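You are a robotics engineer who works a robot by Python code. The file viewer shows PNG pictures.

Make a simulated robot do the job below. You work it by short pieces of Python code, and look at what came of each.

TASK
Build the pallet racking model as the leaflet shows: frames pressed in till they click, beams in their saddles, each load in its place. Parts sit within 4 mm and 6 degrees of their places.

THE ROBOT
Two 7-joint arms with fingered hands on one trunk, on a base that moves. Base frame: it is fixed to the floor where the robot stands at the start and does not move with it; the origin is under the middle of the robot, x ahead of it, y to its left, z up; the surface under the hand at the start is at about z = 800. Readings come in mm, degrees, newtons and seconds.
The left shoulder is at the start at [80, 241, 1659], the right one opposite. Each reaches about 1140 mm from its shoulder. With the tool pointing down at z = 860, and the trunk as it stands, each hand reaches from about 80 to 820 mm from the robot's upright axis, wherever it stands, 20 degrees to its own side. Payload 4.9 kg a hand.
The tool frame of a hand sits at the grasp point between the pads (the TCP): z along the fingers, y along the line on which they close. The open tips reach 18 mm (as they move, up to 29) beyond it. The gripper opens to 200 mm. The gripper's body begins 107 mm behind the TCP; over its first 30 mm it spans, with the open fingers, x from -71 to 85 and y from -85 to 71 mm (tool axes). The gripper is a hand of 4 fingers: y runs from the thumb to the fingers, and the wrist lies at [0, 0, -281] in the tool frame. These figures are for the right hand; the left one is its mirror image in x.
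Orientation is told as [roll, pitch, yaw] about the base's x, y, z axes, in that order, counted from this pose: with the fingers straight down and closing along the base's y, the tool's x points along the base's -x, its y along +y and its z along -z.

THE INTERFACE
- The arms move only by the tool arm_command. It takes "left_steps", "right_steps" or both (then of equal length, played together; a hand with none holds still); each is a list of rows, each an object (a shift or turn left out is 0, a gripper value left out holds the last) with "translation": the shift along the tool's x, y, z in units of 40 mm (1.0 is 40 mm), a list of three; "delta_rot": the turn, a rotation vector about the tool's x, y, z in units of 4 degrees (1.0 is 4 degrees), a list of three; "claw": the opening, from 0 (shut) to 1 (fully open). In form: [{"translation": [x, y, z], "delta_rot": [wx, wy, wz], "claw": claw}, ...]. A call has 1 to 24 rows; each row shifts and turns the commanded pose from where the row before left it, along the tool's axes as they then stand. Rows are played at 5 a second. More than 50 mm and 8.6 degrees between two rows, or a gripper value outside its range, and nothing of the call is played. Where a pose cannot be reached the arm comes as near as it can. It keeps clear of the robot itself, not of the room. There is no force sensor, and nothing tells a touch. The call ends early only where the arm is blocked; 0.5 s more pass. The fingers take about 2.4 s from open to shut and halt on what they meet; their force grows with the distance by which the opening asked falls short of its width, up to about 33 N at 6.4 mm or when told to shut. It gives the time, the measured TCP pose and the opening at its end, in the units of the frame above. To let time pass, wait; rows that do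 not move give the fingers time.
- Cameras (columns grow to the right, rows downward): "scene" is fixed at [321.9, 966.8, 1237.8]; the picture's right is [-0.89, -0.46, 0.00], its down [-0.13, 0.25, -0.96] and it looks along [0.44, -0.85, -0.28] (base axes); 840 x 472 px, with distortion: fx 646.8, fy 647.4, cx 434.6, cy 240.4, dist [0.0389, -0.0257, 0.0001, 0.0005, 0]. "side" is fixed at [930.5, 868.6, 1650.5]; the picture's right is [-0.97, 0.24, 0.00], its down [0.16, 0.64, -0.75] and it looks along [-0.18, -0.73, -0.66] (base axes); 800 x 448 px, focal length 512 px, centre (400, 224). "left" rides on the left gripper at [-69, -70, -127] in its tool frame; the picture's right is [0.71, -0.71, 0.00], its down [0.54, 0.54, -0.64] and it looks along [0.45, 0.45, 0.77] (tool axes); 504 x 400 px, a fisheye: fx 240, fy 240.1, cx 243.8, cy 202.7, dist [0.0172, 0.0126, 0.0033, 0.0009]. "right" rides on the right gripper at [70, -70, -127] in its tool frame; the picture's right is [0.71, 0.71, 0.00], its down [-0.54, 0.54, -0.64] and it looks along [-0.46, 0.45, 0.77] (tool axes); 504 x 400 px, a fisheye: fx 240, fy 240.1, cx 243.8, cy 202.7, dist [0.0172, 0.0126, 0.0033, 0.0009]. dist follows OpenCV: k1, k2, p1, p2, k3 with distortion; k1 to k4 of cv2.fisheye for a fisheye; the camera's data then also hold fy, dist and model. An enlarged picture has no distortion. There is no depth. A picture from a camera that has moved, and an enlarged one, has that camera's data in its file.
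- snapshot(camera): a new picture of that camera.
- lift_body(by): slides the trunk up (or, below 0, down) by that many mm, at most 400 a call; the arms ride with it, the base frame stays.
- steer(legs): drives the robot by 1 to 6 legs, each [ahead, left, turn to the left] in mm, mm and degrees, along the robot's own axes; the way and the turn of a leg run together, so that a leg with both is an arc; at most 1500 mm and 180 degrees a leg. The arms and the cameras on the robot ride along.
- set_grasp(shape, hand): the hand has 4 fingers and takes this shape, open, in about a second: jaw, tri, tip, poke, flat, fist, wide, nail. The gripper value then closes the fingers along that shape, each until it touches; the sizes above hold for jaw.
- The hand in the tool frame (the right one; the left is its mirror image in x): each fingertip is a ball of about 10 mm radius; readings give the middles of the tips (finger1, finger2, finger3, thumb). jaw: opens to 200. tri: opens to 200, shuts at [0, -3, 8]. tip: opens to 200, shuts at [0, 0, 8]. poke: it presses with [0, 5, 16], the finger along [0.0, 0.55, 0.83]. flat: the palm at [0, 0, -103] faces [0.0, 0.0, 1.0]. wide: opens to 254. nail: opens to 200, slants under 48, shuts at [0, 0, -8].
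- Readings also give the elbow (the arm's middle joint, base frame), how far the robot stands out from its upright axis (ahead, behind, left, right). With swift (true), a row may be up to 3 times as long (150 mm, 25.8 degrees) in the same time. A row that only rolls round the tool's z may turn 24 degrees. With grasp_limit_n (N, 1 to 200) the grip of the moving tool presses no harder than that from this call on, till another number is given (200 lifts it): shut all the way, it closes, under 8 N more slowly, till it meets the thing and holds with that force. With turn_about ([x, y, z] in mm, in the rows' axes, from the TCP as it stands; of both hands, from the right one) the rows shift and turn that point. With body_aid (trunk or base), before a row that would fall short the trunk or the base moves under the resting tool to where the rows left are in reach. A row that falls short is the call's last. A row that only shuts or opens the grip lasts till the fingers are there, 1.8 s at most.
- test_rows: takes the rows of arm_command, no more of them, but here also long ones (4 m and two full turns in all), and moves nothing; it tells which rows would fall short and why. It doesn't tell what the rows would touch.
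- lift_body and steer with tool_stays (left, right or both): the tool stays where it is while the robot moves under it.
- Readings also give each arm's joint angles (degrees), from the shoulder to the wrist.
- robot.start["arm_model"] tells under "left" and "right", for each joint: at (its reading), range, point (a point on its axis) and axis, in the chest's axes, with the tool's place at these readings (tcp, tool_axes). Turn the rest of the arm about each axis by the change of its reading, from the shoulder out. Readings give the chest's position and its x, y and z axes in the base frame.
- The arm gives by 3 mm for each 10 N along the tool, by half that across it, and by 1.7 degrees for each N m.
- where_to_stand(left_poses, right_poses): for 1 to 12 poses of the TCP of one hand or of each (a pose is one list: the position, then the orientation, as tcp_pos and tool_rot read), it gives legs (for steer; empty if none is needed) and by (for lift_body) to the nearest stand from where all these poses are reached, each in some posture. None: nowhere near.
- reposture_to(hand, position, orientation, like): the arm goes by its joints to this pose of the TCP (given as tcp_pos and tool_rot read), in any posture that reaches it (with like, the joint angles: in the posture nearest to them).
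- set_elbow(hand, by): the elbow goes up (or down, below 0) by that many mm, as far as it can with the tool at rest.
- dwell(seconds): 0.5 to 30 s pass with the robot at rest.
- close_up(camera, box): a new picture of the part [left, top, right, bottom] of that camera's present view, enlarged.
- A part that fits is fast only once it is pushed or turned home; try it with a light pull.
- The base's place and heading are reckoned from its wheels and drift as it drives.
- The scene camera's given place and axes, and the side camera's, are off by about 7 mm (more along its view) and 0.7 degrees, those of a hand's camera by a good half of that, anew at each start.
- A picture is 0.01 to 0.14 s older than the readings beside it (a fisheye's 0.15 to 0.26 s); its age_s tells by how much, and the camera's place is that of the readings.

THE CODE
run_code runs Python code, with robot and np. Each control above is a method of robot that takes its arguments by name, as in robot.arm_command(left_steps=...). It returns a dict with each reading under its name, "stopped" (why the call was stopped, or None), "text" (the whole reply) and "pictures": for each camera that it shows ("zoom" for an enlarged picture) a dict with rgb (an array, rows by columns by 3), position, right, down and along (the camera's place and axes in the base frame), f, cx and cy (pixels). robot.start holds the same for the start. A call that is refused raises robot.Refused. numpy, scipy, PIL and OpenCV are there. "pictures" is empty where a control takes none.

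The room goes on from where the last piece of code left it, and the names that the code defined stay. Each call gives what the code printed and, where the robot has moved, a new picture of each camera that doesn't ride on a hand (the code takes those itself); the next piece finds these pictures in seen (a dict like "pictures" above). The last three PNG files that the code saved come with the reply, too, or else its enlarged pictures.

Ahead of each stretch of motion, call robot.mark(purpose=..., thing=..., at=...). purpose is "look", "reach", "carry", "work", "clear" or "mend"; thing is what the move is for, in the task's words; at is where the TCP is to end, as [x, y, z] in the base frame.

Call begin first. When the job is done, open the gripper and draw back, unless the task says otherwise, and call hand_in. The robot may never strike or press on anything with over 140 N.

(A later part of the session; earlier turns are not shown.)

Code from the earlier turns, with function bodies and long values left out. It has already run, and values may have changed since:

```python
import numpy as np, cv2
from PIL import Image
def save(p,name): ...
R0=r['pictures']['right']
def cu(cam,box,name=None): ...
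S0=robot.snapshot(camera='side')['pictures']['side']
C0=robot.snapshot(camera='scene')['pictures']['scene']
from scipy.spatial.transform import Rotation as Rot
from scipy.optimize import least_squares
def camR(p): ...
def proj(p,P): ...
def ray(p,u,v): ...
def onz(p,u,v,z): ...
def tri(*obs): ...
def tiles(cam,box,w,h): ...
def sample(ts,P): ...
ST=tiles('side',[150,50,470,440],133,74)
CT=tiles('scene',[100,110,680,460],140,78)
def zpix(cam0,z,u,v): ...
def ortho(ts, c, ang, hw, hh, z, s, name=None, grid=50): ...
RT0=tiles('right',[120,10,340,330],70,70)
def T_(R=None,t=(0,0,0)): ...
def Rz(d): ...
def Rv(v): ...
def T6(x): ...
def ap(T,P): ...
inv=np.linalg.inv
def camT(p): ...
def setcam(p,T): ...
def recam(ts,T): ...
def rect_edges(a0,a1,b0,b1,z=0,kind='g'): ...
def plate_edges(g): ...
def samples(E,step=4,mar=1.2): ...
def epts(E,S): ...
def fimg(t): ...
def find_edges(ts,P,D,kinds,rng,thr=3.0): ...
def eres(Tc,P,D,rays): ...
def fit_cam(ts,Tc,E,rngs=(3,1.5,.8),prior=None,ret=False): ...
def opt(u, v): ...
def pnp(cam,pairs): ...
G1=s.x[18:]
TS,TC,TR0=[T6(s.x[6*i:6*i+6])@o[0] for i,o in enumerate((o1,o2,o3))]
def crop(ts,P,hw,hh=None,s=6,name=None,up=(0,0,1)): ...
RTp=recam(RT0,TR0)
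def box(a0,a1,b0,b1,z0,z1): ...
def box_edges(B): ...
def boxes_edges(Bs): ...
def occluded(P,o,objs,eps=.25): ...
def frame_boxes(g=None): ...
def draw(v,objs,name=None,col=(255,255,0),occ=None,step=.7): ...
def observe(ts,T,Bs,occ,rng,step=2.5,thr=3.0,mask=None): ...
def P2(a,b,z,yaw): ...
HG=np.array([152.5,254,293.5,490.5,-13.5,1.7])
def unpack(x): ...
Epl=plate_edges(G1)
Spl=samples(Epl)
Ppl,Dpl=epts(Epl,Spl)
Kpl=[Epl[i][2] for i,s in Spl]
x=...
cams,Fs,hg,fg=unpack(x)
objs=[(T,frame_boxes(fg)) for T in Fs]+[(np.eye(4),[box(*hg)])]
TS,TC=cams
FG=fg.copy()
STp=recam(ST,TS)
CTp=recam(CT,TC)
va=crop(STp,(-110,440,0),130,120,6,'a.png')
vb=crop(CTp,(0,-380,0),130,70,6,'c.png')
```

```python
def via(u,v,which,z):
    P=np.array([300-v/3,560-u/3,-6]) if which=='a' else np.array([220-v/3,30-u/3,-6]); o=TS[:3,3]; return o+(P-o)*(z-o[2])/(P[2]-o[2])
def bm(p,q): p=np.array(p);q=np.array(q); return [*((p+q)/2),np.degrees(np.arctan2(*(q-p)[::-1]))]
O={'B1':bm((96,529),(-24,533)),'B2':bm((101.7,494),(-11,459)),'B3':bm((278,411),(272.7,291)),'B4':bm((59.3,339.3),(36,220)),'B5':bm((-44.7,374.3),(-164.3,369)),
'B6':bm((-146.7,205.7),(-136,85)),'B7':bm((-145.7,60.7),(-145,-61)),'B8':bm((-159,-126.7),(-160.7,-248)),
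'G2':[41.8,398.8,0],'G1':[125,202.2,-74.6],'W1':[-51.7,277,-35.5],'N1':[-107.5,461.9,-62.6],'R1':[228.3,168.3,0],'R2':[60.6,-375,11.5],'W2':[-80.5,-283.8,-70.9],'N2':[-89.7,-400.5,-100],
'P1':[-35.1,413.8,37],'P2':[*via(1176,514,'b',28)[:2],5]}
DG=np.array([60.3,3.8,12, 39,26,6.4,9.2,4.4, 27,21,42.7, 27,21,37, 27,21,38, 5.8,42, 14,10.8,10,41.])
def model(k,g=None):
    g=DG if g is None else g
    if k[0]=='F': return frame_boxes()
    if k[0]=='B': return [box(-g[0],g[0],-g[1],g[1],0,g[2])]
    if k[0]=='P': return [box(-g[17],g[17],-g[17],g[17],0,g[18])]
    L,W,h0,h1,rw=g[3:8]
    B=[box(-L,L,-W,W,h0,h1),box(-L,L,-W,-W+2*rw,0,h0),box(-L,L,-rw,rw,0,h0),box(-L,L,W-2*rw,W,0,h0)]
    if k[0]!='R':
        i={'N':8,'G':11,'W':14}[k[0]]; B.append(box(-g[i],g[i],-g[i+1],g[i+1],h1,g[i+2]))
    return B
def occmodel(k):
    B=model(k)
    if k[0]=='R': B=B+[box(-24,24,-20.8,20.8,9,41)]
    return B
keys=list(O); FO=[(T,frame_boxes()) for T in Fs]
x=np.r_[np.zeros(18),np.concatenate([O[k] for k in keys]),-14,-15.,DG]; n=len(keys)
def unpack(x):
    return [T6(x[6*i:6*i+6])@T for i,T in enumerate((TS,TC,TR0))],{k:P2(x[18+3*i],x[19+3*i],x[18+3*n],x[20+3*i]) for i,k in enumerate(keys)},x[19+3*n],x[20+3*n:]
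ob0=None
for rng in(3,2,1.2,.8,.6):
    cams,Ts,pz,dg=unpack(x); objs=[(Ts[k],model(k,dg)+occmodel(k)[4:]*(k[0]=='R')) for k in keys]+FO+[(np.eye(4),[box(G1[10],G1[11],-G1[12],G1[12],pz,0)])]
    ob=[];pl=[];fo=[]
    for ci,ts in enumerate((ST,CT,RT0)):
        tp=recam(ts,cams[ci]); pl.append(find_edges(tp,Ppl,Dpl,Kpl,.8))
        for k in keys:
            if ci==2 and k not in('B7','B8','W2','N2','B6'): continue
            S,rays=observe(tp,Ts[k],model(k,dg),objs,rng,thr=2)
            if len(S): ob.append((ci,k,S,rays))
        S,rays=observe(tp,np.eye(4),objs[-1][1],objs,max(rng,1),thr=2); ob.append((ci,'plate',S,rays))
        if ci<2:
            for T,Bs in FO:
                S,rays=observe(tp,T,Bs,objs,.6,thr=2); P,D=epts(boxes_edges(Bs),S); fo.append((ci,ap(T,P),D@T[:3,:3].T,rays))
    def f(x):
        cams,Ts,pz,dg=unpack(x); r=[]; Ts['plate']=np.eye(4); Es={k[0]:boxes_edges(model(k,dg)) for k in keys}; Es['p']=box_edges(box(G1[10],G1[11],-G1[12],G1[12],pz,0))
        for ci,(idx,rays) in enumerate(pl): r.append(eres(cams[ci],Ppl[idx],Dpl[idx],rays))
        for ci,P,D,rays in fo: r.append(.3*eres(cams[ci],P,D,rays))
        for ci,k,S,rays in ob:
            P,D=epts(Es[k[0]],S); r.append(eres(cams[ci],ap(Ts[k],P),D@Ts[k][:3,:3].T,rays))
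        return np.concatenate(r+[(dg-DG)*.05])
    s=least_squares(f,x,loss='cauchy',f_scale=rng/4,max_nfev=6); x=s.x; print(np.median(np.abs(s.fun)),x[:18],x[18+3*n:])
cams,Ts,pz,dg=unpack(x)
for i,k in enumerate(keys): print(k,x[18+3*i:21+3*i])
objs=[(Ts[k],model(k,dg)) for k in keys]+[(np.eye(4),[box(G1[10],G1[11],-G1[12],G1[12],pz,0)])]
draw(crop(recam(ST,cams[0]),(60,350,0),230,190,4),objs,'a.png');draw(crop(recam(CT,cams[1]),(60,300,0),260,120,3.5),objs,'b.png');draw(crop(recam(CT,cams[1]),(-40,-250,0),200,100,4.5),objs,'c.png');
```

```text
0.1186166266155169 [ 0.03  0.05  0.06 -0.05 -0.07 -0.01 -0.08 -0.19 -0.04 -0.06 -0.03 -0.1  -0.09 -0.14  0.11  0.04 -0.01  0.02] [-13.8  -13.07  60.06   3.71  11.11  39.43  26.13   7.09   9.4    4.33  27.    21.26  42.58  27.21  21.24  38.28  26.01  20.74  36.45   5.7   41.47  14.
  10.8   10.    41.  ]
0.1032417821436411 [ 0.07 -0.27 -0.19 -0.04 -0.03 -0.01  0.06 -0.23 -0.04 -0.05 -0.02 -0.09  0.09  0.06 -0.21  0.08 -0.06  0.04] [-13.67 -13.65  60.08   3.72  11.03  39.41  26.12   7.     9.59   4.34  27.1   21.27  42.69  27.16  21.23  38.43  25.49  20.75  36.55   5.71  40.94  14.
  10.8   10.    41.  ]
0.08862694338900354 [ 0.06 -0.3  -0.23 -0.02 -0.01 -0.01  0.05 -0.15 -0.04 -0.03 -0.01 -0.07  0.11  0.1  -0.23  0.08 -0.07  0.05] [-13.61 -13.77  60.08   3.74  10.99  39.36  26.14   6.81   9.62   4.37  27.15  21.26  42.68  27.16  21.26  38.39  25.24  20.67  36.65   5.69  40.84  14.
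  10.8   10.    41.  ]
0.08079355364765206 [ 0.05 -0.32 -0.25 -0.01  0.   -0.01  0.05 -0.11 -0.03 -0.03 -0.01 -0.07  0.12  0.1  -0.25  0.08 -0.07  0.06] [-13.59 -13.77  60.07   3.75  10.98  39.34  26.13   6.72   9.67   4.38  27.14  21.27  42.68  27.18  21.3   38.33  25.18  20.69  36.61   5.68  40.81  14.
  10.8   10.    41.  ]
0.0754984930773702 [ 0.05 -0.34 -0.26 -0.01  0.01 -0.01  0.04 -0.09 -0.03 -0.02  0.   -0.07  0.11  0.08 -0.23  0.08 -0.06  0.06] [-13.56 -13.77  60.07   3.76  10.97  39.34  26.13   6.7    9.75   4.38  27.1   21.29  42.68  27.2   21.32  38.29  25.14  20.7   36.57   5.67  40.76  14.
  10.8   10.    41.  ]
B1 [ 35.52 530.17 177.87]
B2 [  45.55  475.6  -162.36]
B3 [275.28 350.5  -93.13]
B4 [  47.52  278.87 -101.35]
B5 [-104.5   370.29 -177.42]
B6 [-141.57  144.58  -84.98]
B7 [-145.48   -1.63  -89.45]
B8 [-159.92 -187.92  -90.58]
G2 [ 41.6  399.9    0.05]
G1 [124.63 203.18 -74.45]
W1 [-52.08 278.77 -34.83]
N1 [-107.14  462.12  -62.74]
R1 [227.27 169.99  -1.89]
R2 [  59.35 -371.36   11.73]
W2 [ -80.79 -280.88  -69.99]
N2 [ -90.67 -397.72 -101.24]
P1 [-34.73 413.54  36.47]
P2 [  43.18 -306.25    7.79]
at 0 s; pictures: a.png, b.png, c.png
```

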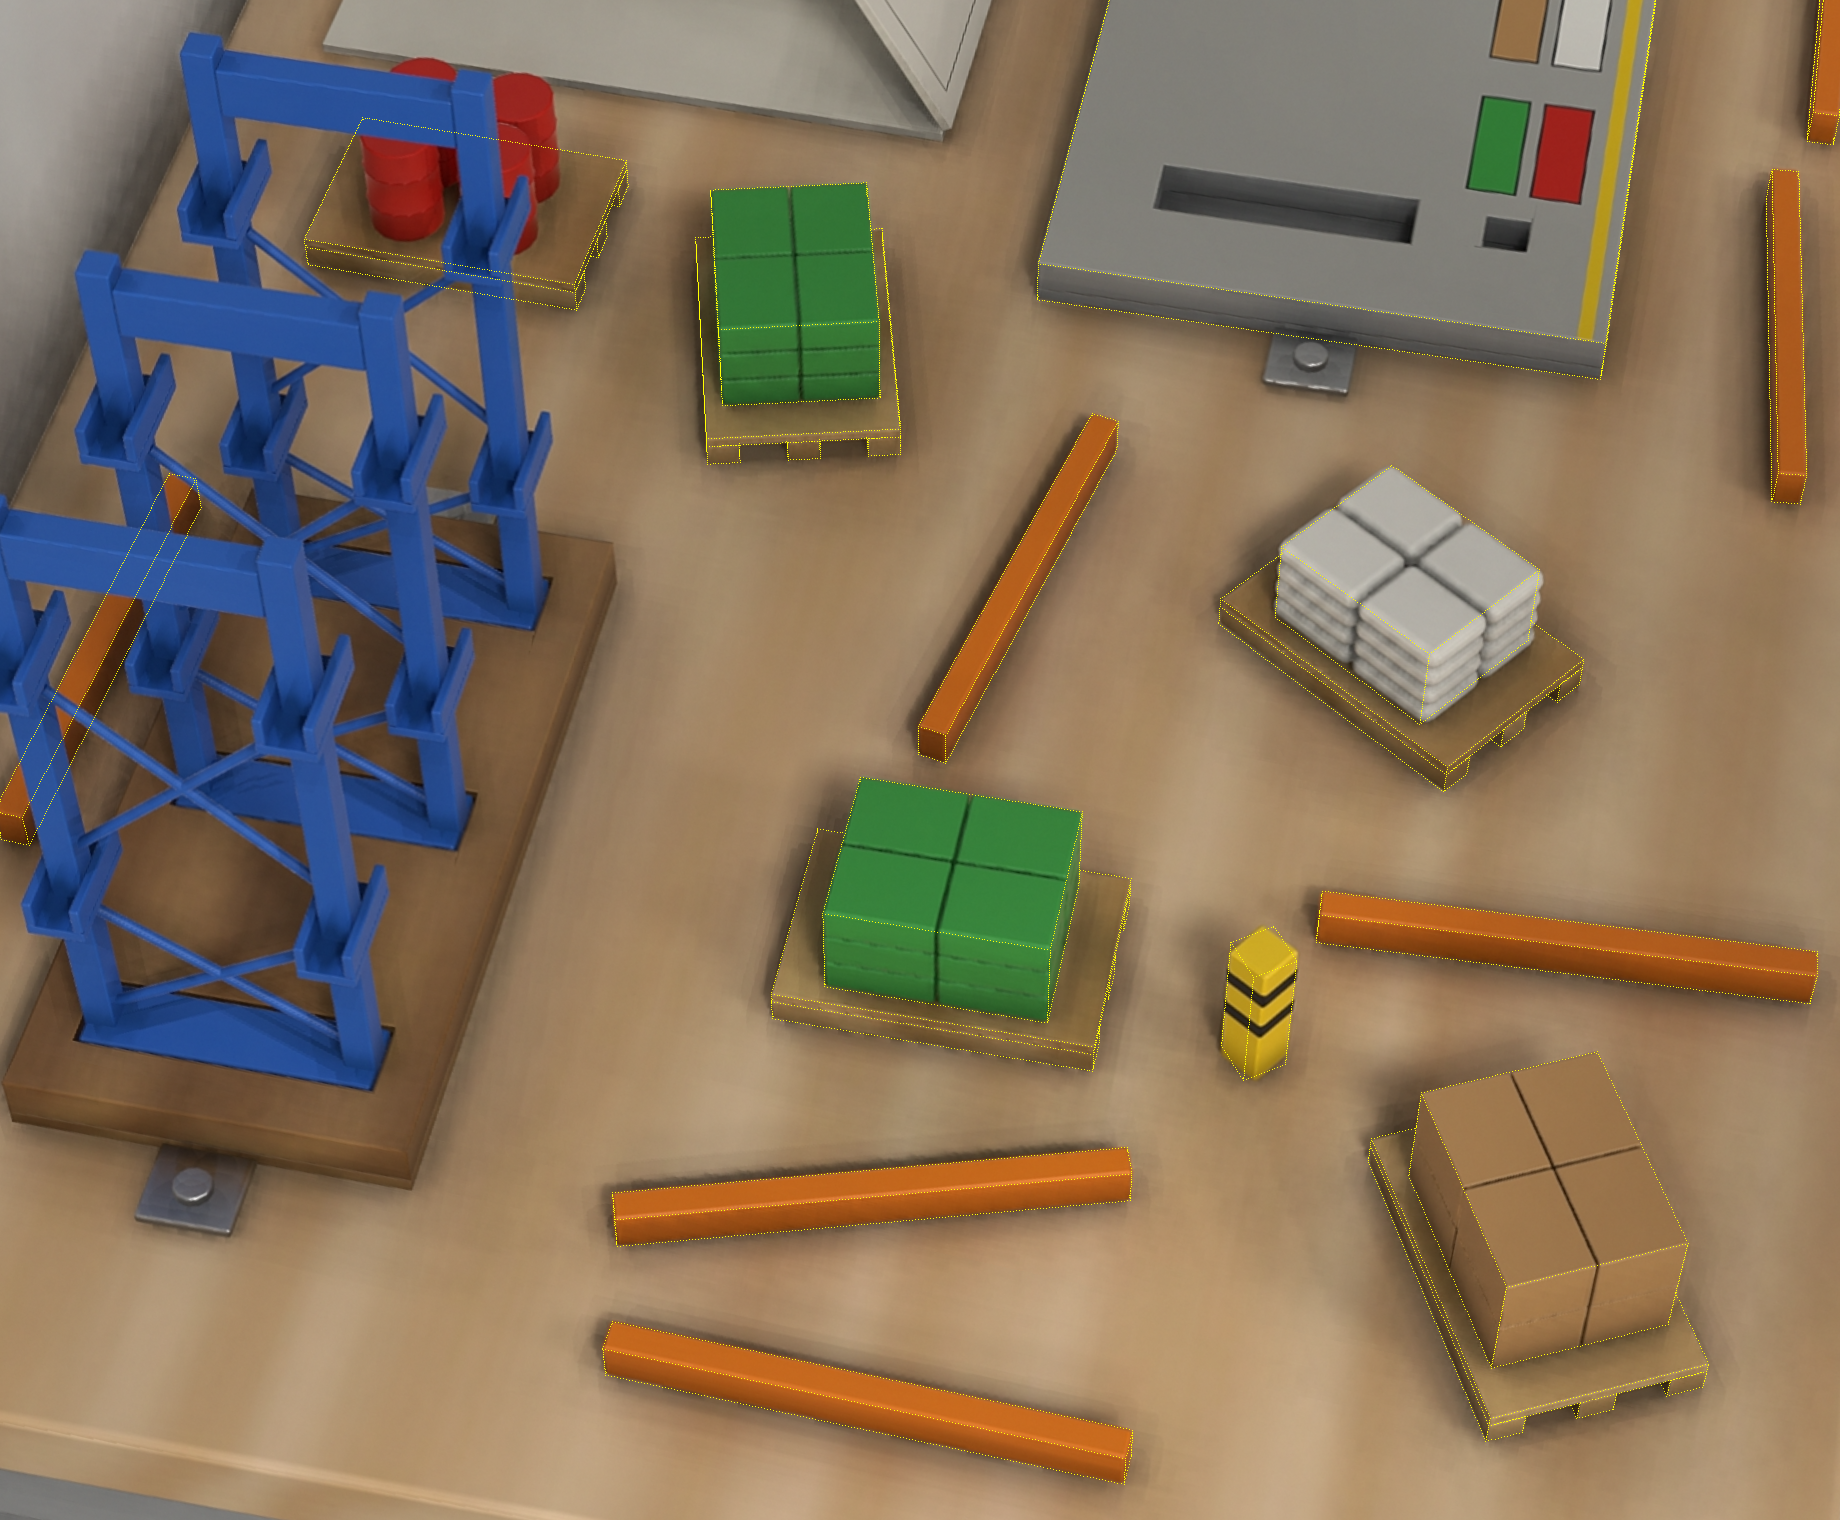

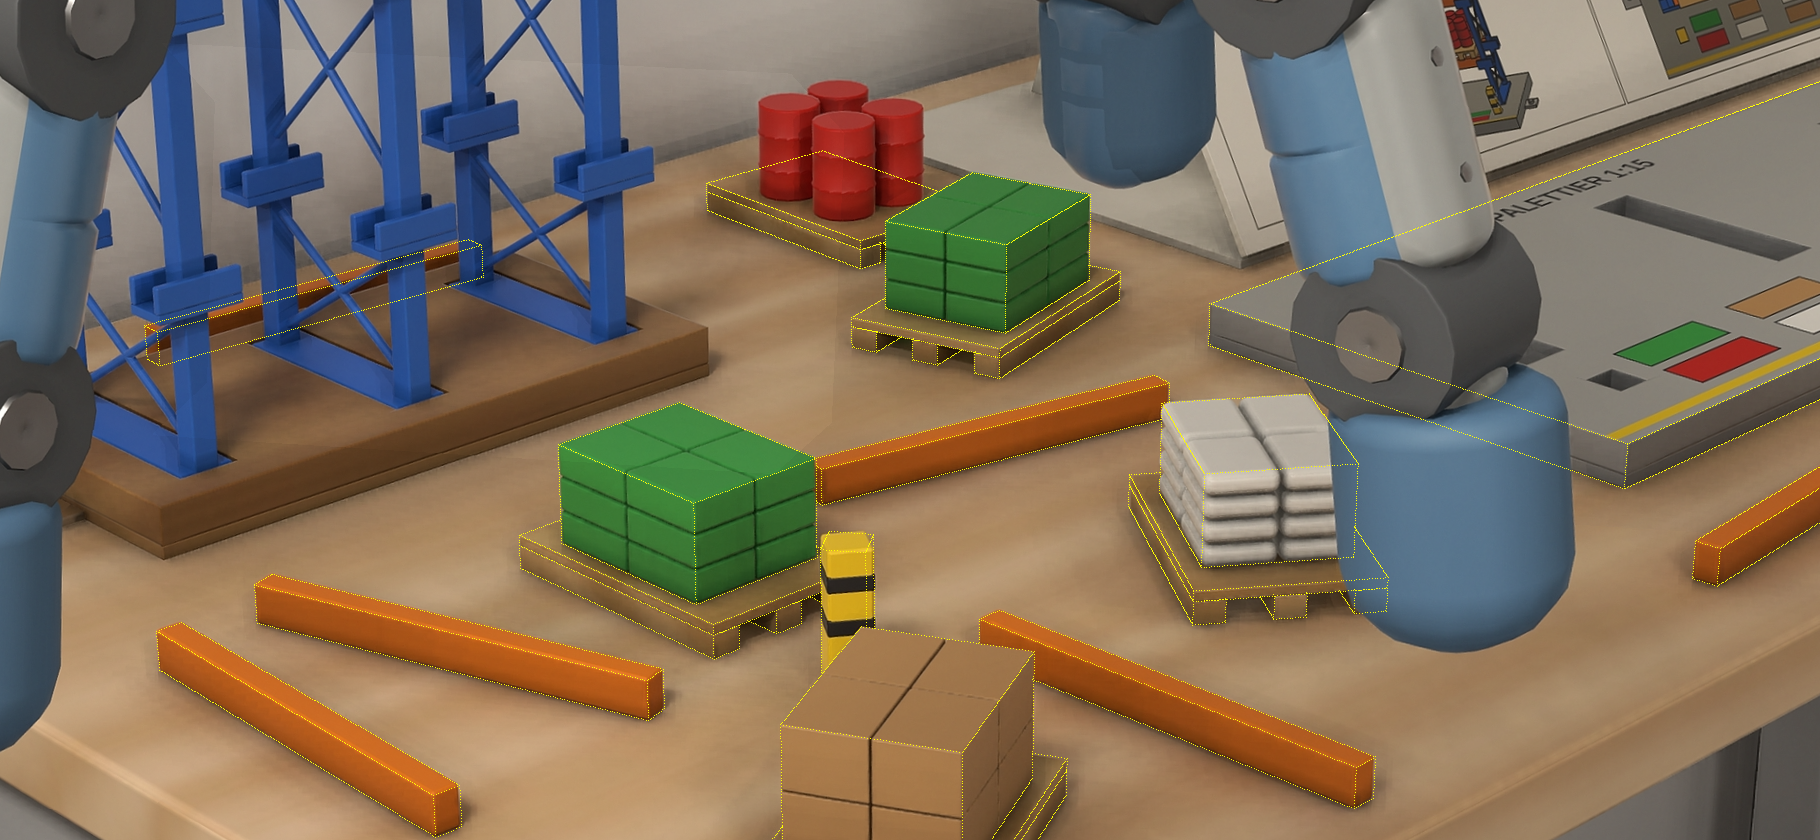

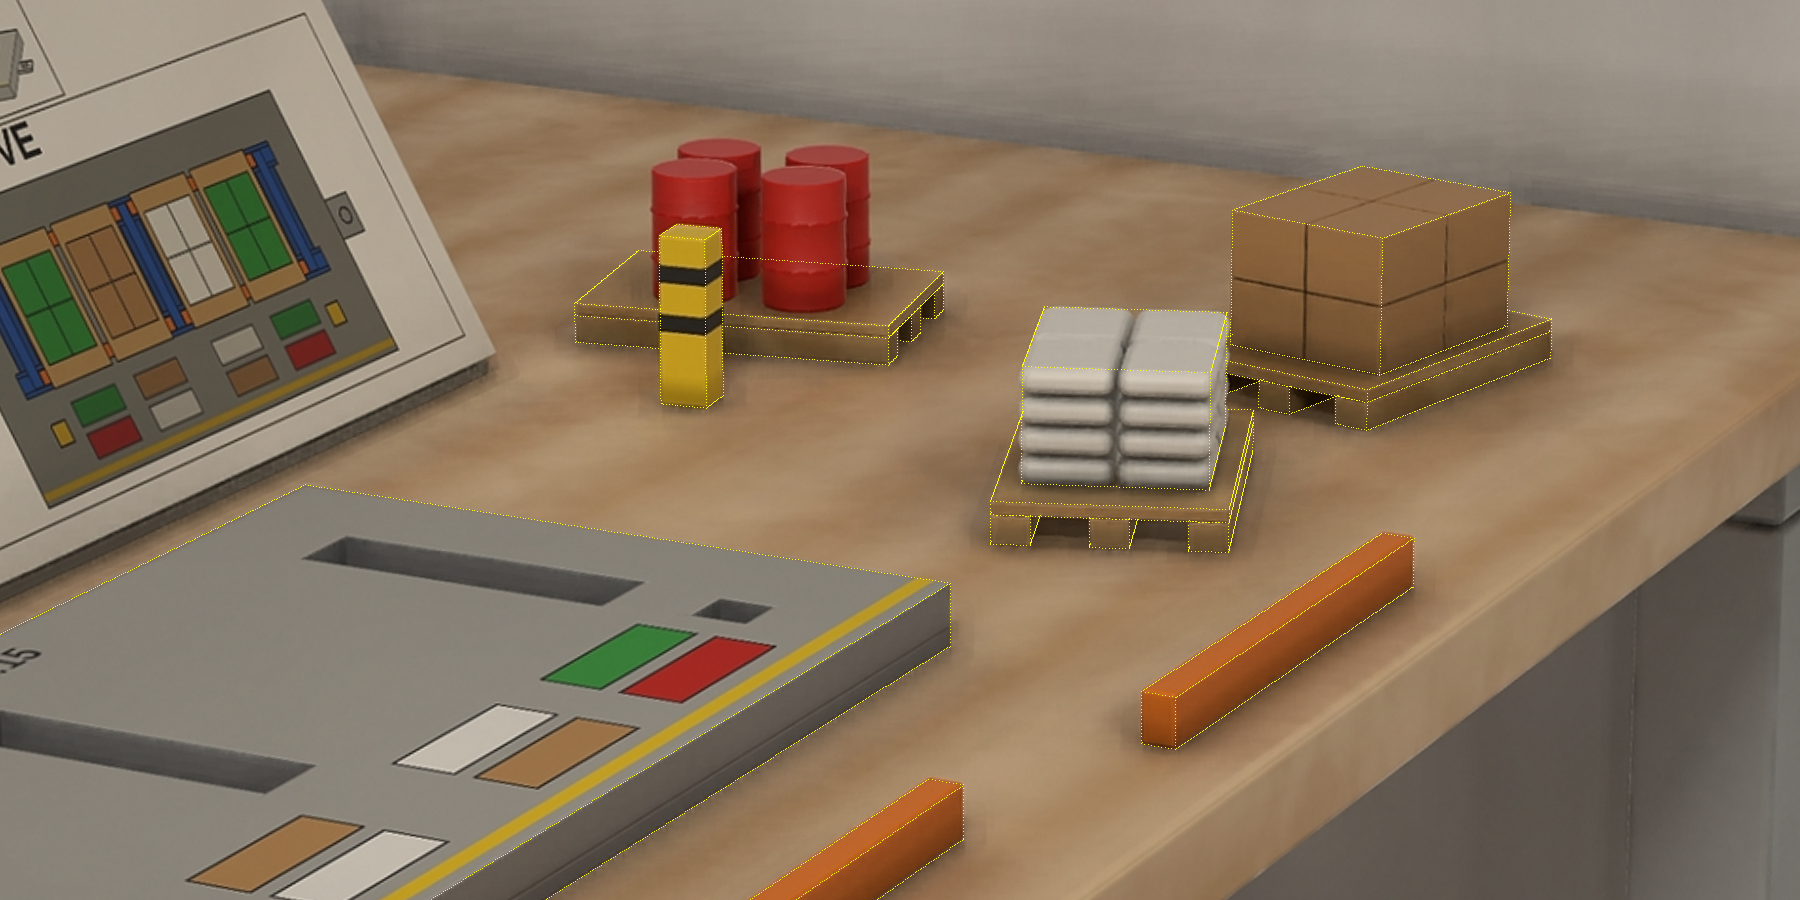

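```python
TS,TC,TR0=cams; DG=dg.copy(); ZT=-13.56; OBJ=dict(Ts); OBJ['F3'],OBJ['F2'],OBJ['F1']=Fs
STp=recam(ST,TS); CTp=recam(CT,TC); RTp=recam(RT0,TR0)
R0T=np.diag([-1.,1,-1])
def toolT(pos,rot): return T_(Rot.from_euler('xyz',rot,degrees=True).as_matrix()@R0T,pos)
def hand(r,h): return toolT(r[h+'_tcp_pos'],r[h+'_tool_rot'])
st=robot.start
TP=camT(R0)@inv(TR0)   # plate -> base, first guess
print(TP[:3,3])
for T,c in((TS,S0),(TC,C0)): print((camT(c)@inv(T))[:3,3])
za=cu('scene',[530,0,720,130]); zb=cu('side',[350,0,490,85]); zc=cu('scene',[130,0,480,400])
za=setcam(za,TC); zb=setcam(zb,TS); zc=setcam(zc,TC)
save(za,'a.png');save(zb,'b.png');save(zc,'c.png')
for h in('left','right'):
    P=ap(inv(TP)@hand(st,h),st[h+'_fingertips']); print(h,P); print(proj(za,P),proj(zb,P),proj(zc,P))
print(st['left_fingertips'],st['left_tcp_pos'],st['left_tool_rot'])
```

```text
[ 817.14 -169.18  817.31]
[ 806.07 -149.19  823.85]
[ 810.85 -156.9   824.64]
left [[-246.96  763.85  250.65]
 [-375.08  850.96  251.02]
 [-461.96  722.17  251.28]
 [-333.52  635.53  251.11]]
[[-1171.98  1026.83]
 [-1206.94  1363.51]
 [ -221.93  1217.66]
 [ -450.03   947.69]] [[1049.39 2337.94]
 [1830.25 2746.06]
 [1934.81 2105.81]
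 [1258.09 1816.77]] [[224.13 333.97]
 [212.76 443.44]
 [533.04 396.02]
 [458.87 308.24]]
right [[-304.15 -238.41  298.62]
 [-217.49 -110.67  298.25]
 [ -89.28 -197.14  297.89]
 [-176.13 -326.04  297.96]]
[[648.2  418.29]
 [385.5  430.42]
 [225.31 404.13]
 [467.06 394.57]] [[642.68 245.65]
 [491.37 366.96]
 [199.06 296.77]
 [364.86 185.68]] [[815.96 136.11]
 [730.55 140.05]
 [678.46 131.5 ]
 [757.07 128.39]]
[[-109.4, -0.1, 7.8], [-0.2, 109.8, 8.0], [109.6, -0.1, 8.5], [0.0, -109.6, 8.1]] [609.6, 627.6, 1076.2] [0.0, 0.1, 0.0]
at 0 s; pictures: a.png, b.png, c.png
```

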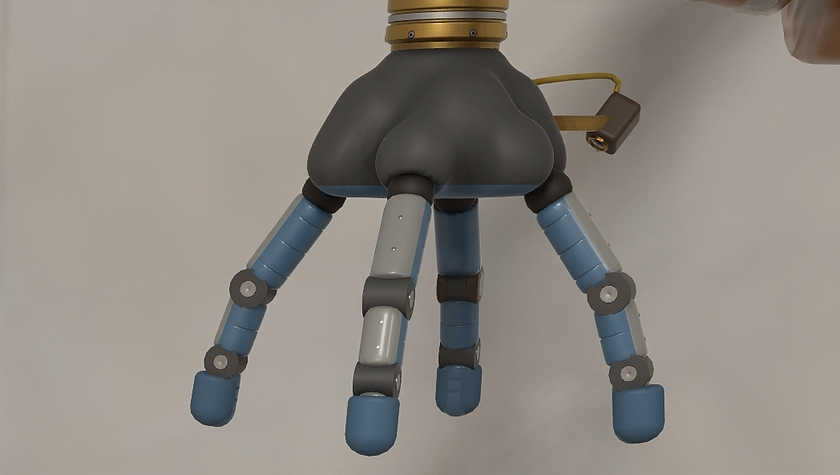

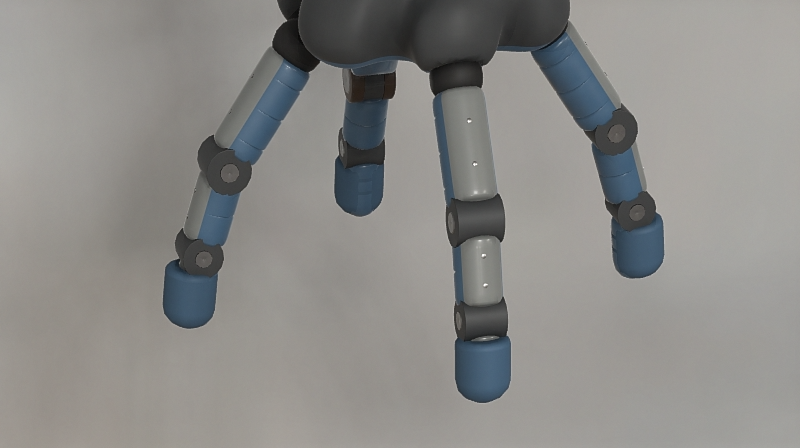

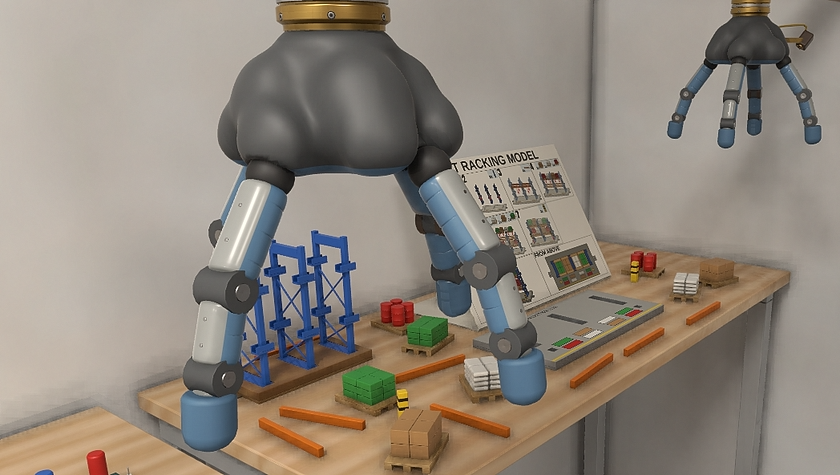

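```python
Hr=inv(hand(st,'right'))@TP
for n,a,b in[('f1 j2',(609,293),(616,133)),('f1 j3',(628,374),(637,213)),('f3 j2',(248,289),(229,173)),('f3 j3',(220,363),(203,259)),('f1 tip',(638.5,420.5),(638,253)),('f2',(369.5,431),(483,376)),('f3',(213.5,404),(189,302)),('th',(458,395),(359,193)),('f2 root',(411,186),(456,70)),('f3 root',(324,190),(296,43))]:
    X,e=tri((za,*a),(zb,*b)); print(n,ap(Hr,X),e)
zd=setcam(cu('side',[500,290,740,448]),TS); save(zd,'a.png')
ze=setcam(cu('scene',[130,200,480,400]),TC); save(ze,'b.png')
P=ap(inv(TP)@hand(st,'left'),st['left_fingertips']); print(proj(zd,P),proj(ze,P),zd['f']/np.linalg.norm(P-zd['position'],axis=1),ze['f']/np.linalg.norm(P-ze['position'],axis=1))
```

```text
f1 j2 [ 86.7   15.83 -53.99] [0.36, 0.36]
f1 j3 [ 99.44  15.69 -14.82] [0.0, 0.0]
f3 j2 [-96.15  14.63 -54.51] [0.06, 0.06]
f3 j3 [-109.61   13.41  -15.64] [0.26, 0.26]
f1 tip [105.32   5.33   9.1 ] [0.16, 0.16]
f2 [ -5.97 116.91   7.88] [0.13, 0.13]
f3 [-115.      4.17    7.53] [0.22, 0.22]
th [  -4.12 -104.12    8.49] [0.64, 0.64]
f2 root [  -4.9    62.08 -106.61] [0.22, 0.22]
f3 root [ -61.38    3.68 -104.73] [0.34, 0.34]
[[182.27 435.54]
 [602.37 655.11]
 [658.62 310.66]
 [294.55 155.16]] [[142.12 194.06]
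 [119.43 412.61]
 [758.82 317.94]
 [610.76 142.69]] [2.23 2.18 1.93 1.97] [2.91 3.99 3.82 2.84]
at 0 s; pictures: a.png, b.png
```

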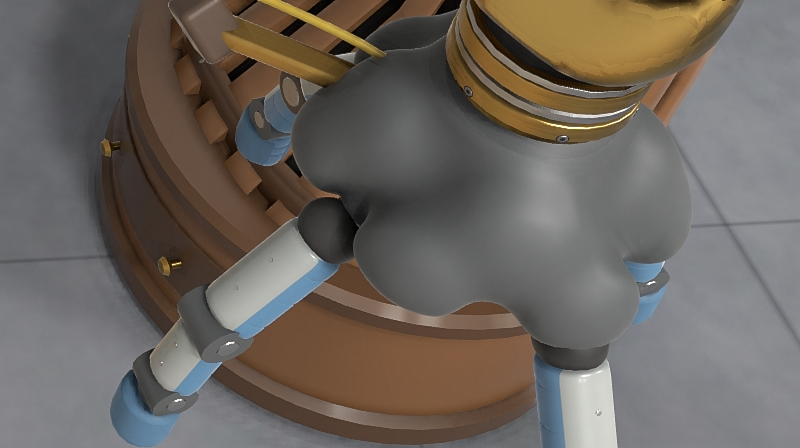

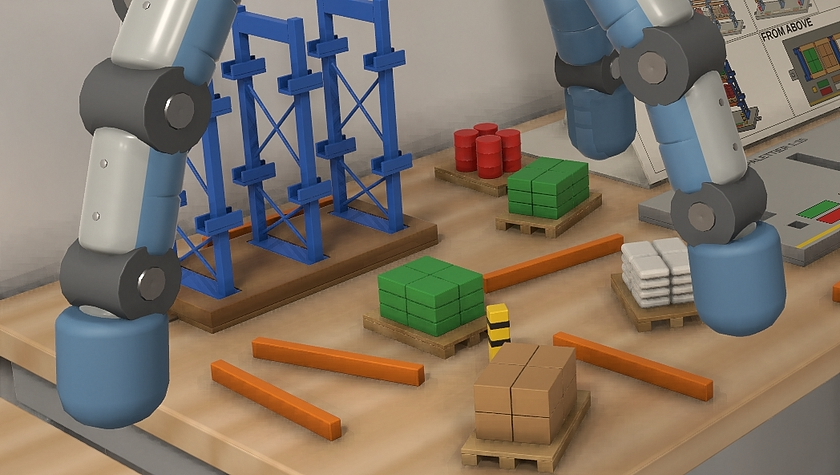

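```python
tips0=np.array([[110,0,8],[0,110,8],[-110,0,8],[0,-110,8.]])
obs=[('right',i,za,uv) for i,uv in enumerate([(638.5,420.5),(369.5,431),(213.5,404),(458,395)])]+[('right',i,zb,uv) for i,uv in enumerate([(638,253),(483,376),(189,302),(359,193)])]
obs+=[('left',0,zd,(137,421)),('left',3,zd,(262,141)),('left',1,ze,(111,381)),('left',2,ze,(740,292)),('left',3,ze,(600,127))]
def f(x):
    T=TP@T6(x[:6]); r=[]
    for h,i,z,uv in obs:
        t=np.array(st[h+'_fingertips'][i])*[1,1,0]+[0,0,8+x[7]]
        P=ap(inv(T)@hand(st,h),t)/x[6]; r.append(np.cross(ray(z,*uv),P-z['position']))
    return np.r_[np.concatenate(r),x[7]*.5]
s=least_squares(f,np.r_[np.zeros(6),1,0]); print(s.x.round(4).tolist(),s.fun[:-1].reshape(-1,3)); T=TP@T6(s.x[:6]); print(T[:3,3],Rot.from_matrix(T[:3,:3]).as_euler('xyz',degrees=True))
TP1=T
for n,uv in(('wall R',(440,257)),('wall R',(565,251))): print(n,onz(setcam(S0,TS),*uv,-814))
print('robot in plate frame',ap(inv(T),[0,0,0]))
lf=[tri((setcam(C0,TC),*a),(setcam(S0,TS),*b)) for a,b in(((467.5,122.5),(257.4,62.1)),((513.5,231.5),(323,141.6)))]; print(lf)
print(onz(setcam(S0,TS),222.5,146.5,lf[0][0][2]),onz(setcam(S0,TS),309.8,234.6,-12))
for uv in((451,408),(409,98.5),(164,420),(432,438),(297,100)): print(onz(setcam(S0,TS),*uv,-13.6))
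```

```text
[-3.6177, -0.0667, -3.9332, -0.0299, 0.0764, 0.468, 1.0143, 0.0159] [[-0.13 -0.28  2.44]
 [ 0.26  0.26 -1.37]
 [ 0.89  0.67 -2.3 ]
 [ 0.63  0.24  0.02]
 [-0.47 -0.88  2.31]
 [-1.77 -0.36  1.24]
 [ 0.03  0.78 -1.81]
 [-0.64  0.16 -0.31]
 [-1.86  3.29 -1.06]
 [ 1.63 -0.18 -0.57]
 [-0.73  0.02 -1.42]
 [ 1.08 -0.99  3.28]
 [ 1.27  0.47  1.62]]
[ 813.59 -168.55  813.36] [  0.06  -0.16 -10.5 ]
wall R [-321.67 -596.46 -814.  ]
wall R [-891.25 -599.55 -814.  ]
robot in plate frame [-832.91   16.52 -811.09]
[(array([ 243.7 , -312.66,  244.57]), [1.18, 1.18]), (array([  95.93, -302.34,   -6.43]), [0.71, 0.71])]
[250.49 104.53 244.57] [102.78 104.28 -12.  ]
[-181.    570.43  -13.6 ]
[-180.17 -569.83  -13.6 ]
[316.72 564.41 -13.6 ]
[-142.58  622.26  -13.6 ]
[ 202.77 -586.88  -13.6 ]
at 0 s; pictures: none, as the robot has not moved
```

```python
TP=TP1.copy()
AM=st['arm_model']
def fk(h,q):
    m=AM[h]; T=np.eye(4); pts=[]; axs=[]
    for i in range(7):
        p=np.array(m['point'][i]); a=np.array(m['axis'][i]); a=a/np.linalg.norm(a)
        pts.append(ap(T,p)); axs.append(T[:3,:3]@a); R=Rv(a*(q[i]-m['at'][i])); T=T@T_(R,p-R@p)
    return T@T_(np.array(m['tool_axes']).T,m['tcp']),np.array(pts),np.array(axs)
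def chestT(r): return T_(np.array(r['chest axes']).T,r['chest position'])
def ik(h,Tt,q0,w=.02,qref=None):
    rg=np.array(AM[h]['range']); qref=np.array(q0 if qref is None else qref)
    def f(q):
        T,_,_=fk(h,q); return np.r_[T[:3,3]-Tt[:3,3],np.degrees(Rot.from_matrix(T[:3,:3].T@Tt[:3,:3]).as_rotvec())*3,(q-qref)*w]
    s=least_squares(f,np.clip(q0,rg[:,0]+2.1,rg[:,1]-2.1),bounds=(rg[:,0]+2,rg[:,1]-2)); return s.x,np.linalg.norm(s.fun[:6])
for h in('left','right'):
    T,p,a=fk(h,AM[h]['at']); print(h,np.linalg.norm(p[3]-p[1]),np.linalg.norm(p[5]-p[3]),np.linalg.norm(T[:3,3]-p[5]))
def down(a,b,z,yaw): return T_(Rz(yaw)@R0T,(a,b,z))
for sa,sb,sz in((-570,150,1400),(-570,150,1500),(-600,150,1350)):
    Ch=T_(None,(sa+6,sb,sz-813.5)); print('stand',sa,sb,sz)
    for h,n,p in[('left','F1',(202,467,174)),('left','B3',(275,350,5)),('left','R1',(227,170,30)),('left','B1',(35,530,5)),('left','N1',(-107,462,30)),('left','slotR',(0,-130,174)),('left','lowR',(32,-65,70)),('left','B7',(-145,0,5)),
                 ('right','R2',(59,-371,30)),('right','N2',(-90,-398,30)),('right','L',(0,93,100)),('right','Lup',(0,93,260))]:
        q,e=ik(h,inv(Ch)@down(*p,0),AM[h]['at']); _,pt,_=fk(h,q); print(' ',n,q.round(0),round(e,1),ap(Ch,pt[3]).round(0))
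```

```text
left 449.1116230960851 414.8629171184139 280.70644809123996
right 449.11790211480104 414.92028149995275 280.70643027903725
stand -570 150 1400
  F1 [  35.   50.  -50.   81.   40. -113.  110.] 0.0 [-177.  573.  323.]
  B3 [ 14.  52. -46.  46.  35. -88. 107.] 0.0 [-124.  451.  334.]
  R1 [  3.  50. -47.  55.  34. -94. 124.] 0.0 [-130.  381.  319.]
  B1 [  61.   22.  -59.   99.   20. -110.   93.] 0.0 [-366.  537.  181.]
  N1 [  99.   27. -107.  124.   28. -113.  111.] 0.0 [-481.  587.  183.]
  slotR [ -22.   51.  -45.   76.   36. -113.  159.] 0.0 [-162.  230.  327.]
  lowR [ -13.   43.  -49.   75.   33. -104.  152.] 0.0 [-178.  286.  282.]
  B7 [   2.   20.  -63.  103.   19. -111.  157.] 0.0 [-316.  361.  174.]
  R2 [  69.   80. -116.   88.   80.  -65.  -66.] 0.0 [-295. -485.  494.]
  N2 [  84.   86. -125.  108.   74.  -59.  -61.] 0.0 [-413. -531.  535.]
  L [  33.   78. -108.  110.   72.  -77.   -9.] 0.0 [-104. -295.  484.]
  Lup [ 34.  94. -99. 116.  89. -80.  -8.] 0.0 [ -96. -305.  610.]
stand -570 150 1500
  F1 [  34.   44.  -49.   75.   33. -105.  105.] 0.0 [-199.  548.  384.]
  B3 [  2.  58. -43.  13.  38. -67.  98.] 0.8 [-95. 373. 475.]
  R1 [ -2.  50. -47.  38.  34. -79. 120.] 0.0 [-132.  347.  420.]
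  B1 [ 61.  19. -60.  88.  16. -98.  90.] 0.0 [-379.  517.  271.]
  N1 [  59.  -11.  -42.  113.   -8. -105.   70.] 0.0 [-494.  329.  242.]
  slotR [ -21.   46.  -48.   70.   33. -103.  157.] 0.0 [-182.  238.  398.]
  lowR [-15.  41. -51.  65.  31. -93. 149.] 0.0 [-197.  281.  366.]
  B7 [  5.  17. -67.  92.  16. -98. 153.] 0.0 [-341.  365.  264.]
  R2 [  65.   73. -120.   78.   77.  -59.  -69.] 0.0 [-280. -457.  534.]
  N2 [  81.   79. -131.   98.   70.  -52.  -62.] 0.0 [-389. -514.  574.]
  L [  32.   69. -113.  102.   64.  -74.  -13.] 0.0 [-121. -280.  515.]
  Lup [  33.   84. -105.  113.   78.  -79.   -8.] 0.0 [ -97. -300.  630.]
stand -600 150 1350
  F1 [  33.   58.  -50.   75.   45. -113.  111.] 0.0 [-174.  578.  321.]
  B3 [ 11.  58. -44.  41.  36. -89. 106.] 0.0 [-128.  439.  323.]
  R1 [  1.  55. -45.  51.  36. -95. 122.] 0.0 [-136.  371.  306.]
  B1 [  56.   29.  -57.   98.   27. -113.   98.] 0.0 [-358.  570.  159.]
  N1 [  84.   37.  -97.  124.   41. -113.  123.] 0.0 [-451.  652.  178.]
  slotR [ -20.   57.  -47.   73.   43. -113.  160.] 0.0 [-161.  228.  322.]
  lowR [ -14.   48.  -47.   73.   35. -107.  151.] 0.0 [-186.  276.  260.]
  B7 [   4.   30.  -67.  104.   30. -113.  163.] 0.0 [-281.  370.  157.]
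  R2 [  67.   83. -111.   87.   83.  -69.  -67.] 0.0 [-310. -481.  466.]
  N2 [  83.   88. -119.  108.   79.  -63.  -63.] 0.0 [-433. -531.  503.]
  L [  32.   83. -105.  108.   79.  -78.  -12.] 0.0 [-123. -292.  476.]
  Lup [ 33.  98. -96. 112.  95. -82. -12.] 0.0 [-126. -298.  595.]
at 0 s; pictures: none, as the robot has not moved
```

```python
robot.mark(purpose='reach',thing='loads',at=[581,-346,1122])
r=robot.set_grasp(shape='tip',hand='right'); print(r['text'])
za=setcam(cu('scene',[510,0,750,135]),TC); zb=setcam(cu('side',[340,0,500,90]),TS); save(za,'a.png'); save(zb,'b.png')
z=cu('left',[0,0,130,300],'c.png')
```

```text
time: 0.9
left_tcp_pos: [609.9, 627.4, 1076.4]
left_tool_rot: [0.0, 0.1, 0.0]
left_grip_width: 200.0
left_shape: jaw
left_fingertips: [[-109.4, -0.1, 7.8], [-0.2, 109.8, 8.0], [109.6, -0.1, 8.5], [0.0, -109.6, 8.1]]
left_joint angles: [68.3, 36.1, -52.0, 78.9, 28.3, -101.5, 73.8]
left_elbow: [217.4, 492.0, 1313.3]
right_tcp_pos: [581.6, -346.0, 1122.7]
right_tool_rot: [0.1, 0.1, -0.1]
right_grip_width: 199.7
right_shape: tip
right_fingertips: [[144.1, 0.1, -12.1], [0.2, 109.1, 8.0], [-144.2, 0.1, -12.3], [0.2, -110.2, 8.1]]
right_joint angles: [63.1, 81.7, -117.2, 108.9, 72.0, -67.5, -38.6]
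right_elbow: [311.6, -617.6, 1577.7]
trunk travel left (down, up): [-677.0, 163.0]
robot x, y, heading: [0.4, 0.4, 0.1]
stands out: [741.0, 300.0, 748.0, 699.0]
chest position: [5.8, 1.0, 1658.8]
chest axes: [[1.0, 0.0, -0.0039], [0.0, 1.0, -0.0002], [0.0039, 0.0002, 1.0]]
at 1 s; pictures: scene, side, a.png, b.png, c.png
```

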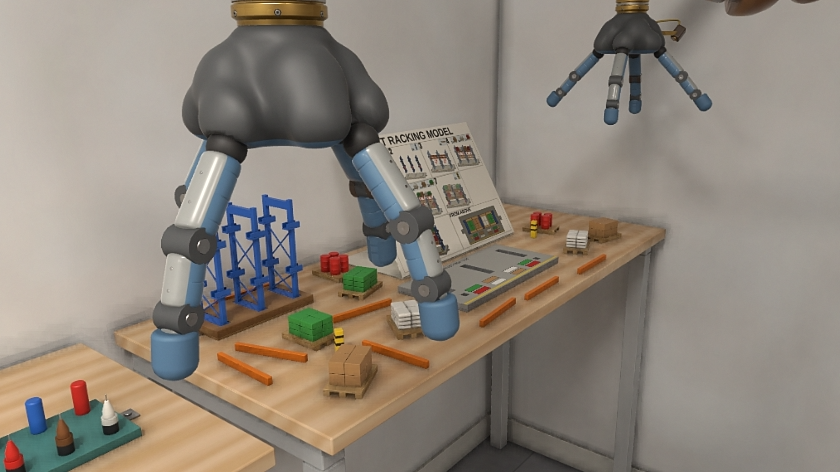

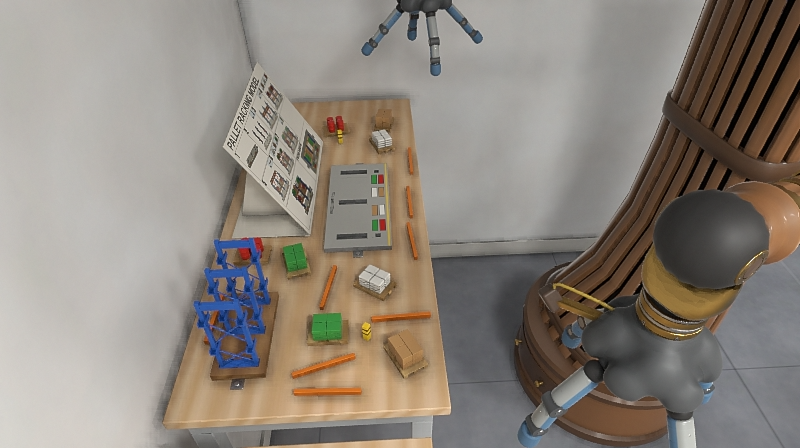

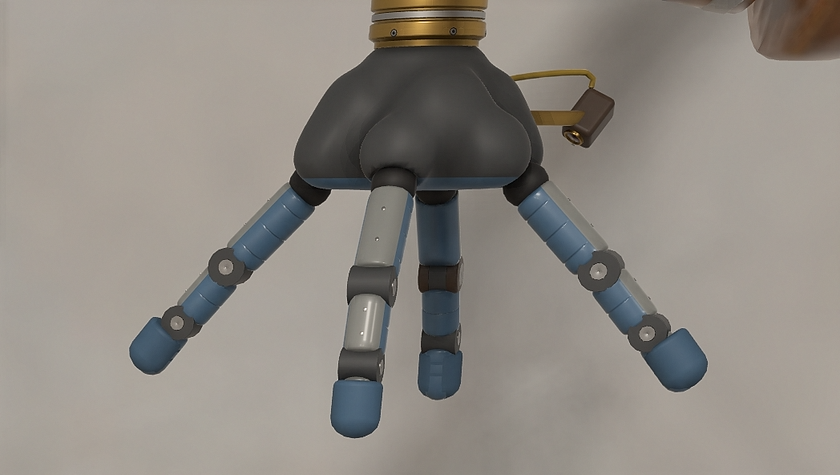

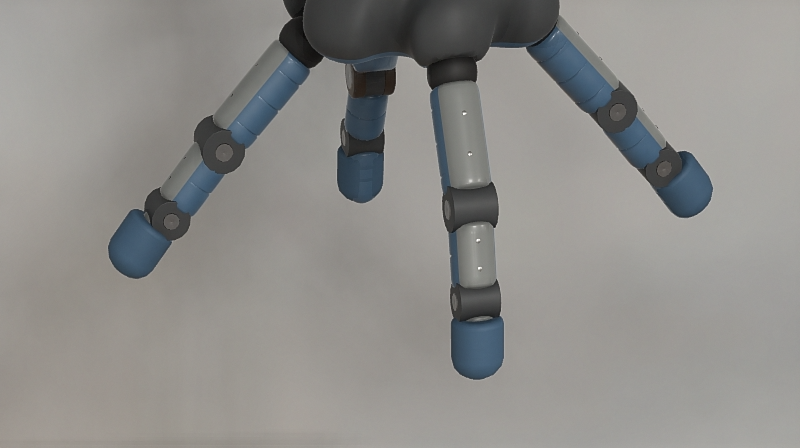

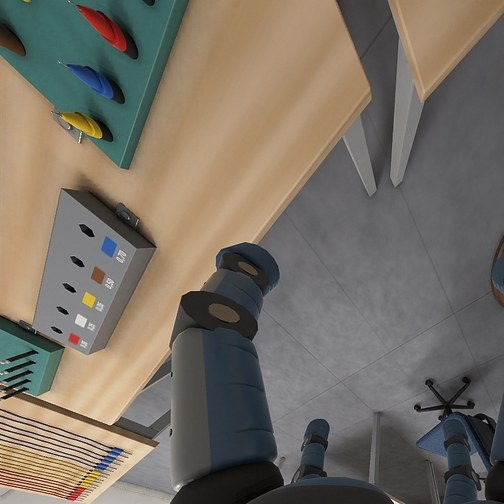

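```python
Hr=inv(hand(r,'right'))@TP
J={}
for n,a,b in[('f1 j2',(599,270),(617,112)),('f1 j3',(647,334),(664,169)),('f3 j2',(226,267),(224,153)),('f3 j3',(178,323),(171,222)),('f1 tip',(684,366),(688,192)),('f3 tip',(151,353),(136,251)),('f2 root',(393,179),(452,68))]:
    X,e=tri((za,*a),(zb,*b)); print(n,ap(Hr,X),e)
def finger2d(rt,zt):
    # root, j2, j3, tip in the finger's plane
    L=(62,40.8,24.2); root=np.array([56.5,-105.])
    def pts(x):
        an=[x[0],x[0]-x[1],x[0]-x[1]*1.6]; P=[root]
        for l,a in zip(L,an): P.append(P[-1]+l*np.array([np.sin(a),np.cos(a)]))
        return np.array(P)
    s=least_squares(lambda x:pts(x)[-1]-[rt,zt],[np.arctan2(rt-56.5,zt+105)+.2,.3],bounds=([-2,0],[2,2])); P=pts(s.x); P[-1]=[rt,zt]; return P
_fc={}
def hand_spheres(h,shape,w):
    key=(h,shape,round(w))
    if key in _fc: return _fc[key]
    out=[]; sx=1 if h=='right' else -1
    for i,d in enumerate(([1,0],[0,1],[-1,0],[0,-1])):
        P=finger2d(144.1,-12.2) if (shape=='tip' and i%2==0) else finger2d(round(w)/2+10,8)
        for j,(rad,n) in enumerate(((12,14),(11.5,9),(11.5,6))):
            for s in np.linspace(0,1,n):
                p=P[j]*(1-s)+P[j+1]*s; out.append([d[0]*p[0],d[1]*p[0],p[1],rad if (j<2 or s<.7) else 10.3,i+(.5 if j==2 else 0)])
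    for z,R,rad in((-111,61,8),(-125,60,9),(-140,52,10),(-160,35,10),(-185,25,12),(-215,28,14),(-250,35,15),(-285,40,20),(-111,45,8),(-111,30,8),(-111,14,8)):
        for a in np.linspace(0,2*np.pi,max(8,int(R*.7)),endpoint=False): out.append([R*np.cos(a),R*np.sin(a),z,rad,4])
    for p in((70,-70,-130),(76,-76,-140),(58,-58,-135),(70,-70,-152)): out.append([sx*p[0],p[1],p[2],15,5])
    _fc[key]=np.array(out); return _fc[key]
print(finger2d(110,8),finger2d(10,8),finger2d(144.1,-12.2))
def draw_hand(v,T,Sp,name=None):
    im=v['rgb'].copy(); P=ap(T,Sp[:,:3]); uv=proj(v,P); rr=Sp[:,3]*v['f']/np.linalg.norm(P-v['position'],axis=1); m=np.zeros(im.shape[:2],np.uint8)
    for p,q in zip(uv,rr): cv2.circle(m,(int(p[0]),int(p[1])),int(q),255,-1)
    im[cv2.Canny(m,50,100)>0]=(0,255,0)
    if name: Image.fromarray(im).save(name)
    return im
draw_hand(za,inv(Hr),hand_spheres('right','tip',200),'a.png');
```

```text
f1 j2 [ 94.99  14.26 -56.22] [0.46, 0.46]
f1 j3 [121.63  13.39 -24.75] [0.09, 0.09]
f3 j2 [-101.02   14.94  -56.34] [0.17, 0.17]
f3 j3 [-127.71   12.72  -25.19] [0.31, 0.31]
f1 tip [139.81   2.91  -7.8 ] [0.44, 0.44]
f3 tip [-144.73    4.08   -8.34] [0.71, 0.71]
f2 root [  -3.23   62.53 -102.51] [0.46, 0.46]
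[[  56.5  -105.  ]
 [  92.18  -54.3 ]
 [ 105.78  -15.83]
 [ 110.      8.  ]] [[  56.5  -105.  ]
 [  48.87  -43.47]
 [  27.5    -8.72]
 [  10.      8.  ]] [[  56.5  -105.  ]
 [  99.06  -59.91]
 [ 127.07  -30.25]
 [ 144.1   -12.2 ]]
at 1 s; pictures: a.png
```

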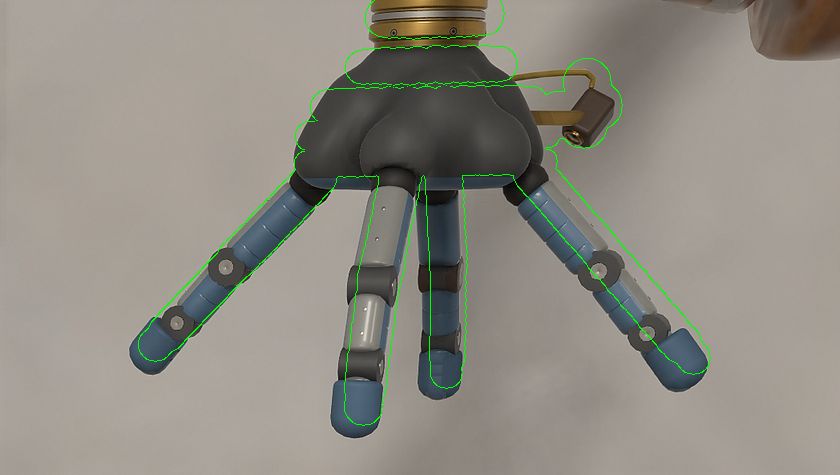

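```python
K=132/130
def sc(T): T=T.copy(); T[:3,3]*=K; return T
TS,TC,TR0=sc(TS),sc(TC),sc(TR0); OBJ={k:sc(T) for k,T in OBJ.items()}; DG=DG*K; FG=FG*K; ZT*=K; G1=G1*K; HG=hg*K; PITCH=132.
def plate_edges(g):
    sa,sb,ha,hw,m1,m2,mb1,mb2,mw,mh,pa0,pa1,pb=g
    E=[]
    for b in(-PITCH,0,PITCH): E+=rect_edges(-sa,sa,b-sb,b+sb)
    for b in(-PITCH,PITCH): E+=rect_edges(ha-hw,ha+hw,b-hw,b+hw)
    for a in(m1,m2):
        for b in(-mb2,-mb1,mb1,mb2): E+=rect_edges(a-mh,a+mh,b-mw,b+mw,0,'l')
    E+=rect_edges(pa0,pa1,-pb,pb)
    return E
Epl=plate_edges(G1); Spl=samples(Epl); Ppl,Dpl=epts(Epl,Spl); Kpl=[Epl[i][2] for i,s in Spl]
STp=recam(ST,TS); CTp=recam(CT,TC); RTp=recam(RT0,TR0)
print('FG',FG,'\nDG',DG,'\nG1',G1,'\nHG',HG,ZT)
for T,c in((TS,S0),(TC,C0),(TR0,R0)): print((camT(c)@inv(T))[:3,3])
za=setcam(za,TC); zb=setcam(zb,TS)
draw_hand(za,inv(Hr),hand_spheres('right','tip',200),'a.png');draw_hand(zb,inv(Hr),hand_spheres('right','tip',200),'b.png')
lf=[tri((setcam(C0,TC),*a),(setcam(S0,TS),*b))[0] for a,b in(((467.5,122.5),(257.4,62.1)),((513.5,231.5),(323,141.6)))]; print(lf)
print(onz(setcam(S0,TS),222.5,146.5,lf[0][2]),onz(setcam(S0,TS),309.8,234.6,-12))
for k,T in OBJ.items(): print(k,T[:3,3])
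```

```text
FG [ 32.46   3.82 178.3    3.58 160.4  174.38  13.72   6.89   2.3   47.58  50.31  58.28  79.9   36.37   9.01] 
DG [60.99  3.81 11.14 39.95 26.53  6.81  9.9   4.45 27.52 21.62 43.34 27.62 21.65 38.88 25.53 21.02 37.13  5.76 41.39 14.22 10.97 10.15 41.63] 
G1 [ 36.88   9.38 -62.97   6.37 -56.47 -74.88  37.13  95.05  20.11   7.   -94.94  64.79 170.03] 
HG [155.02 257.   299.26 499.35 -14.17   1.5 ] -13.768615384615384
[ 804.16 -164.85  811.13]
[ 818.37 -174.19  818.29]
[ 821.82 -165.38  810.65]
[array([ 247.45, -317.47,  248.33]), array([  97.41, -306.99,   -6.53])]
[254.34 106.14 248.33] [104.32 106.09 -12.  ]
B1 [ 36.07 538.32 -13.77]
B2 [ 46.25 482.92 -13.77]
B3 [279.51 355.89 -13.77]
B4 [ 48.25 283.16 -13.77]
B5 [-106.1   375.99  -13.77]
B6 [-143.75  146.8   -13.77]
B7 [-147.72   -1.66  -13.77]
B8 [-162.38 -190.81  -13.77]
G2 [ 42.24 406.05 -13.77]
G1 [126.55 206.31 -13.77]
W1 [-52.88 283.06 -13.77]
N1 [-108.79  469.23  -13.77]
R1 [230.77 172.6  -13.77]
R2 [  60.26 -377.07  -13.77]
W2 [ -82.04 -285.2   -13.77]
N2 [ -92.07 -403.84  -13.77]
P1 [-35.27 419.9  -13.77]
P2 [  43.85 -310.96  -13.77]
F3 [204.84 324.53   1.4 ]
F2 [204.83 399.47   1.4 ]
F1 [204.86 474.36   1.4 ]
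at 1 s; pictures: a.png, b.png
```

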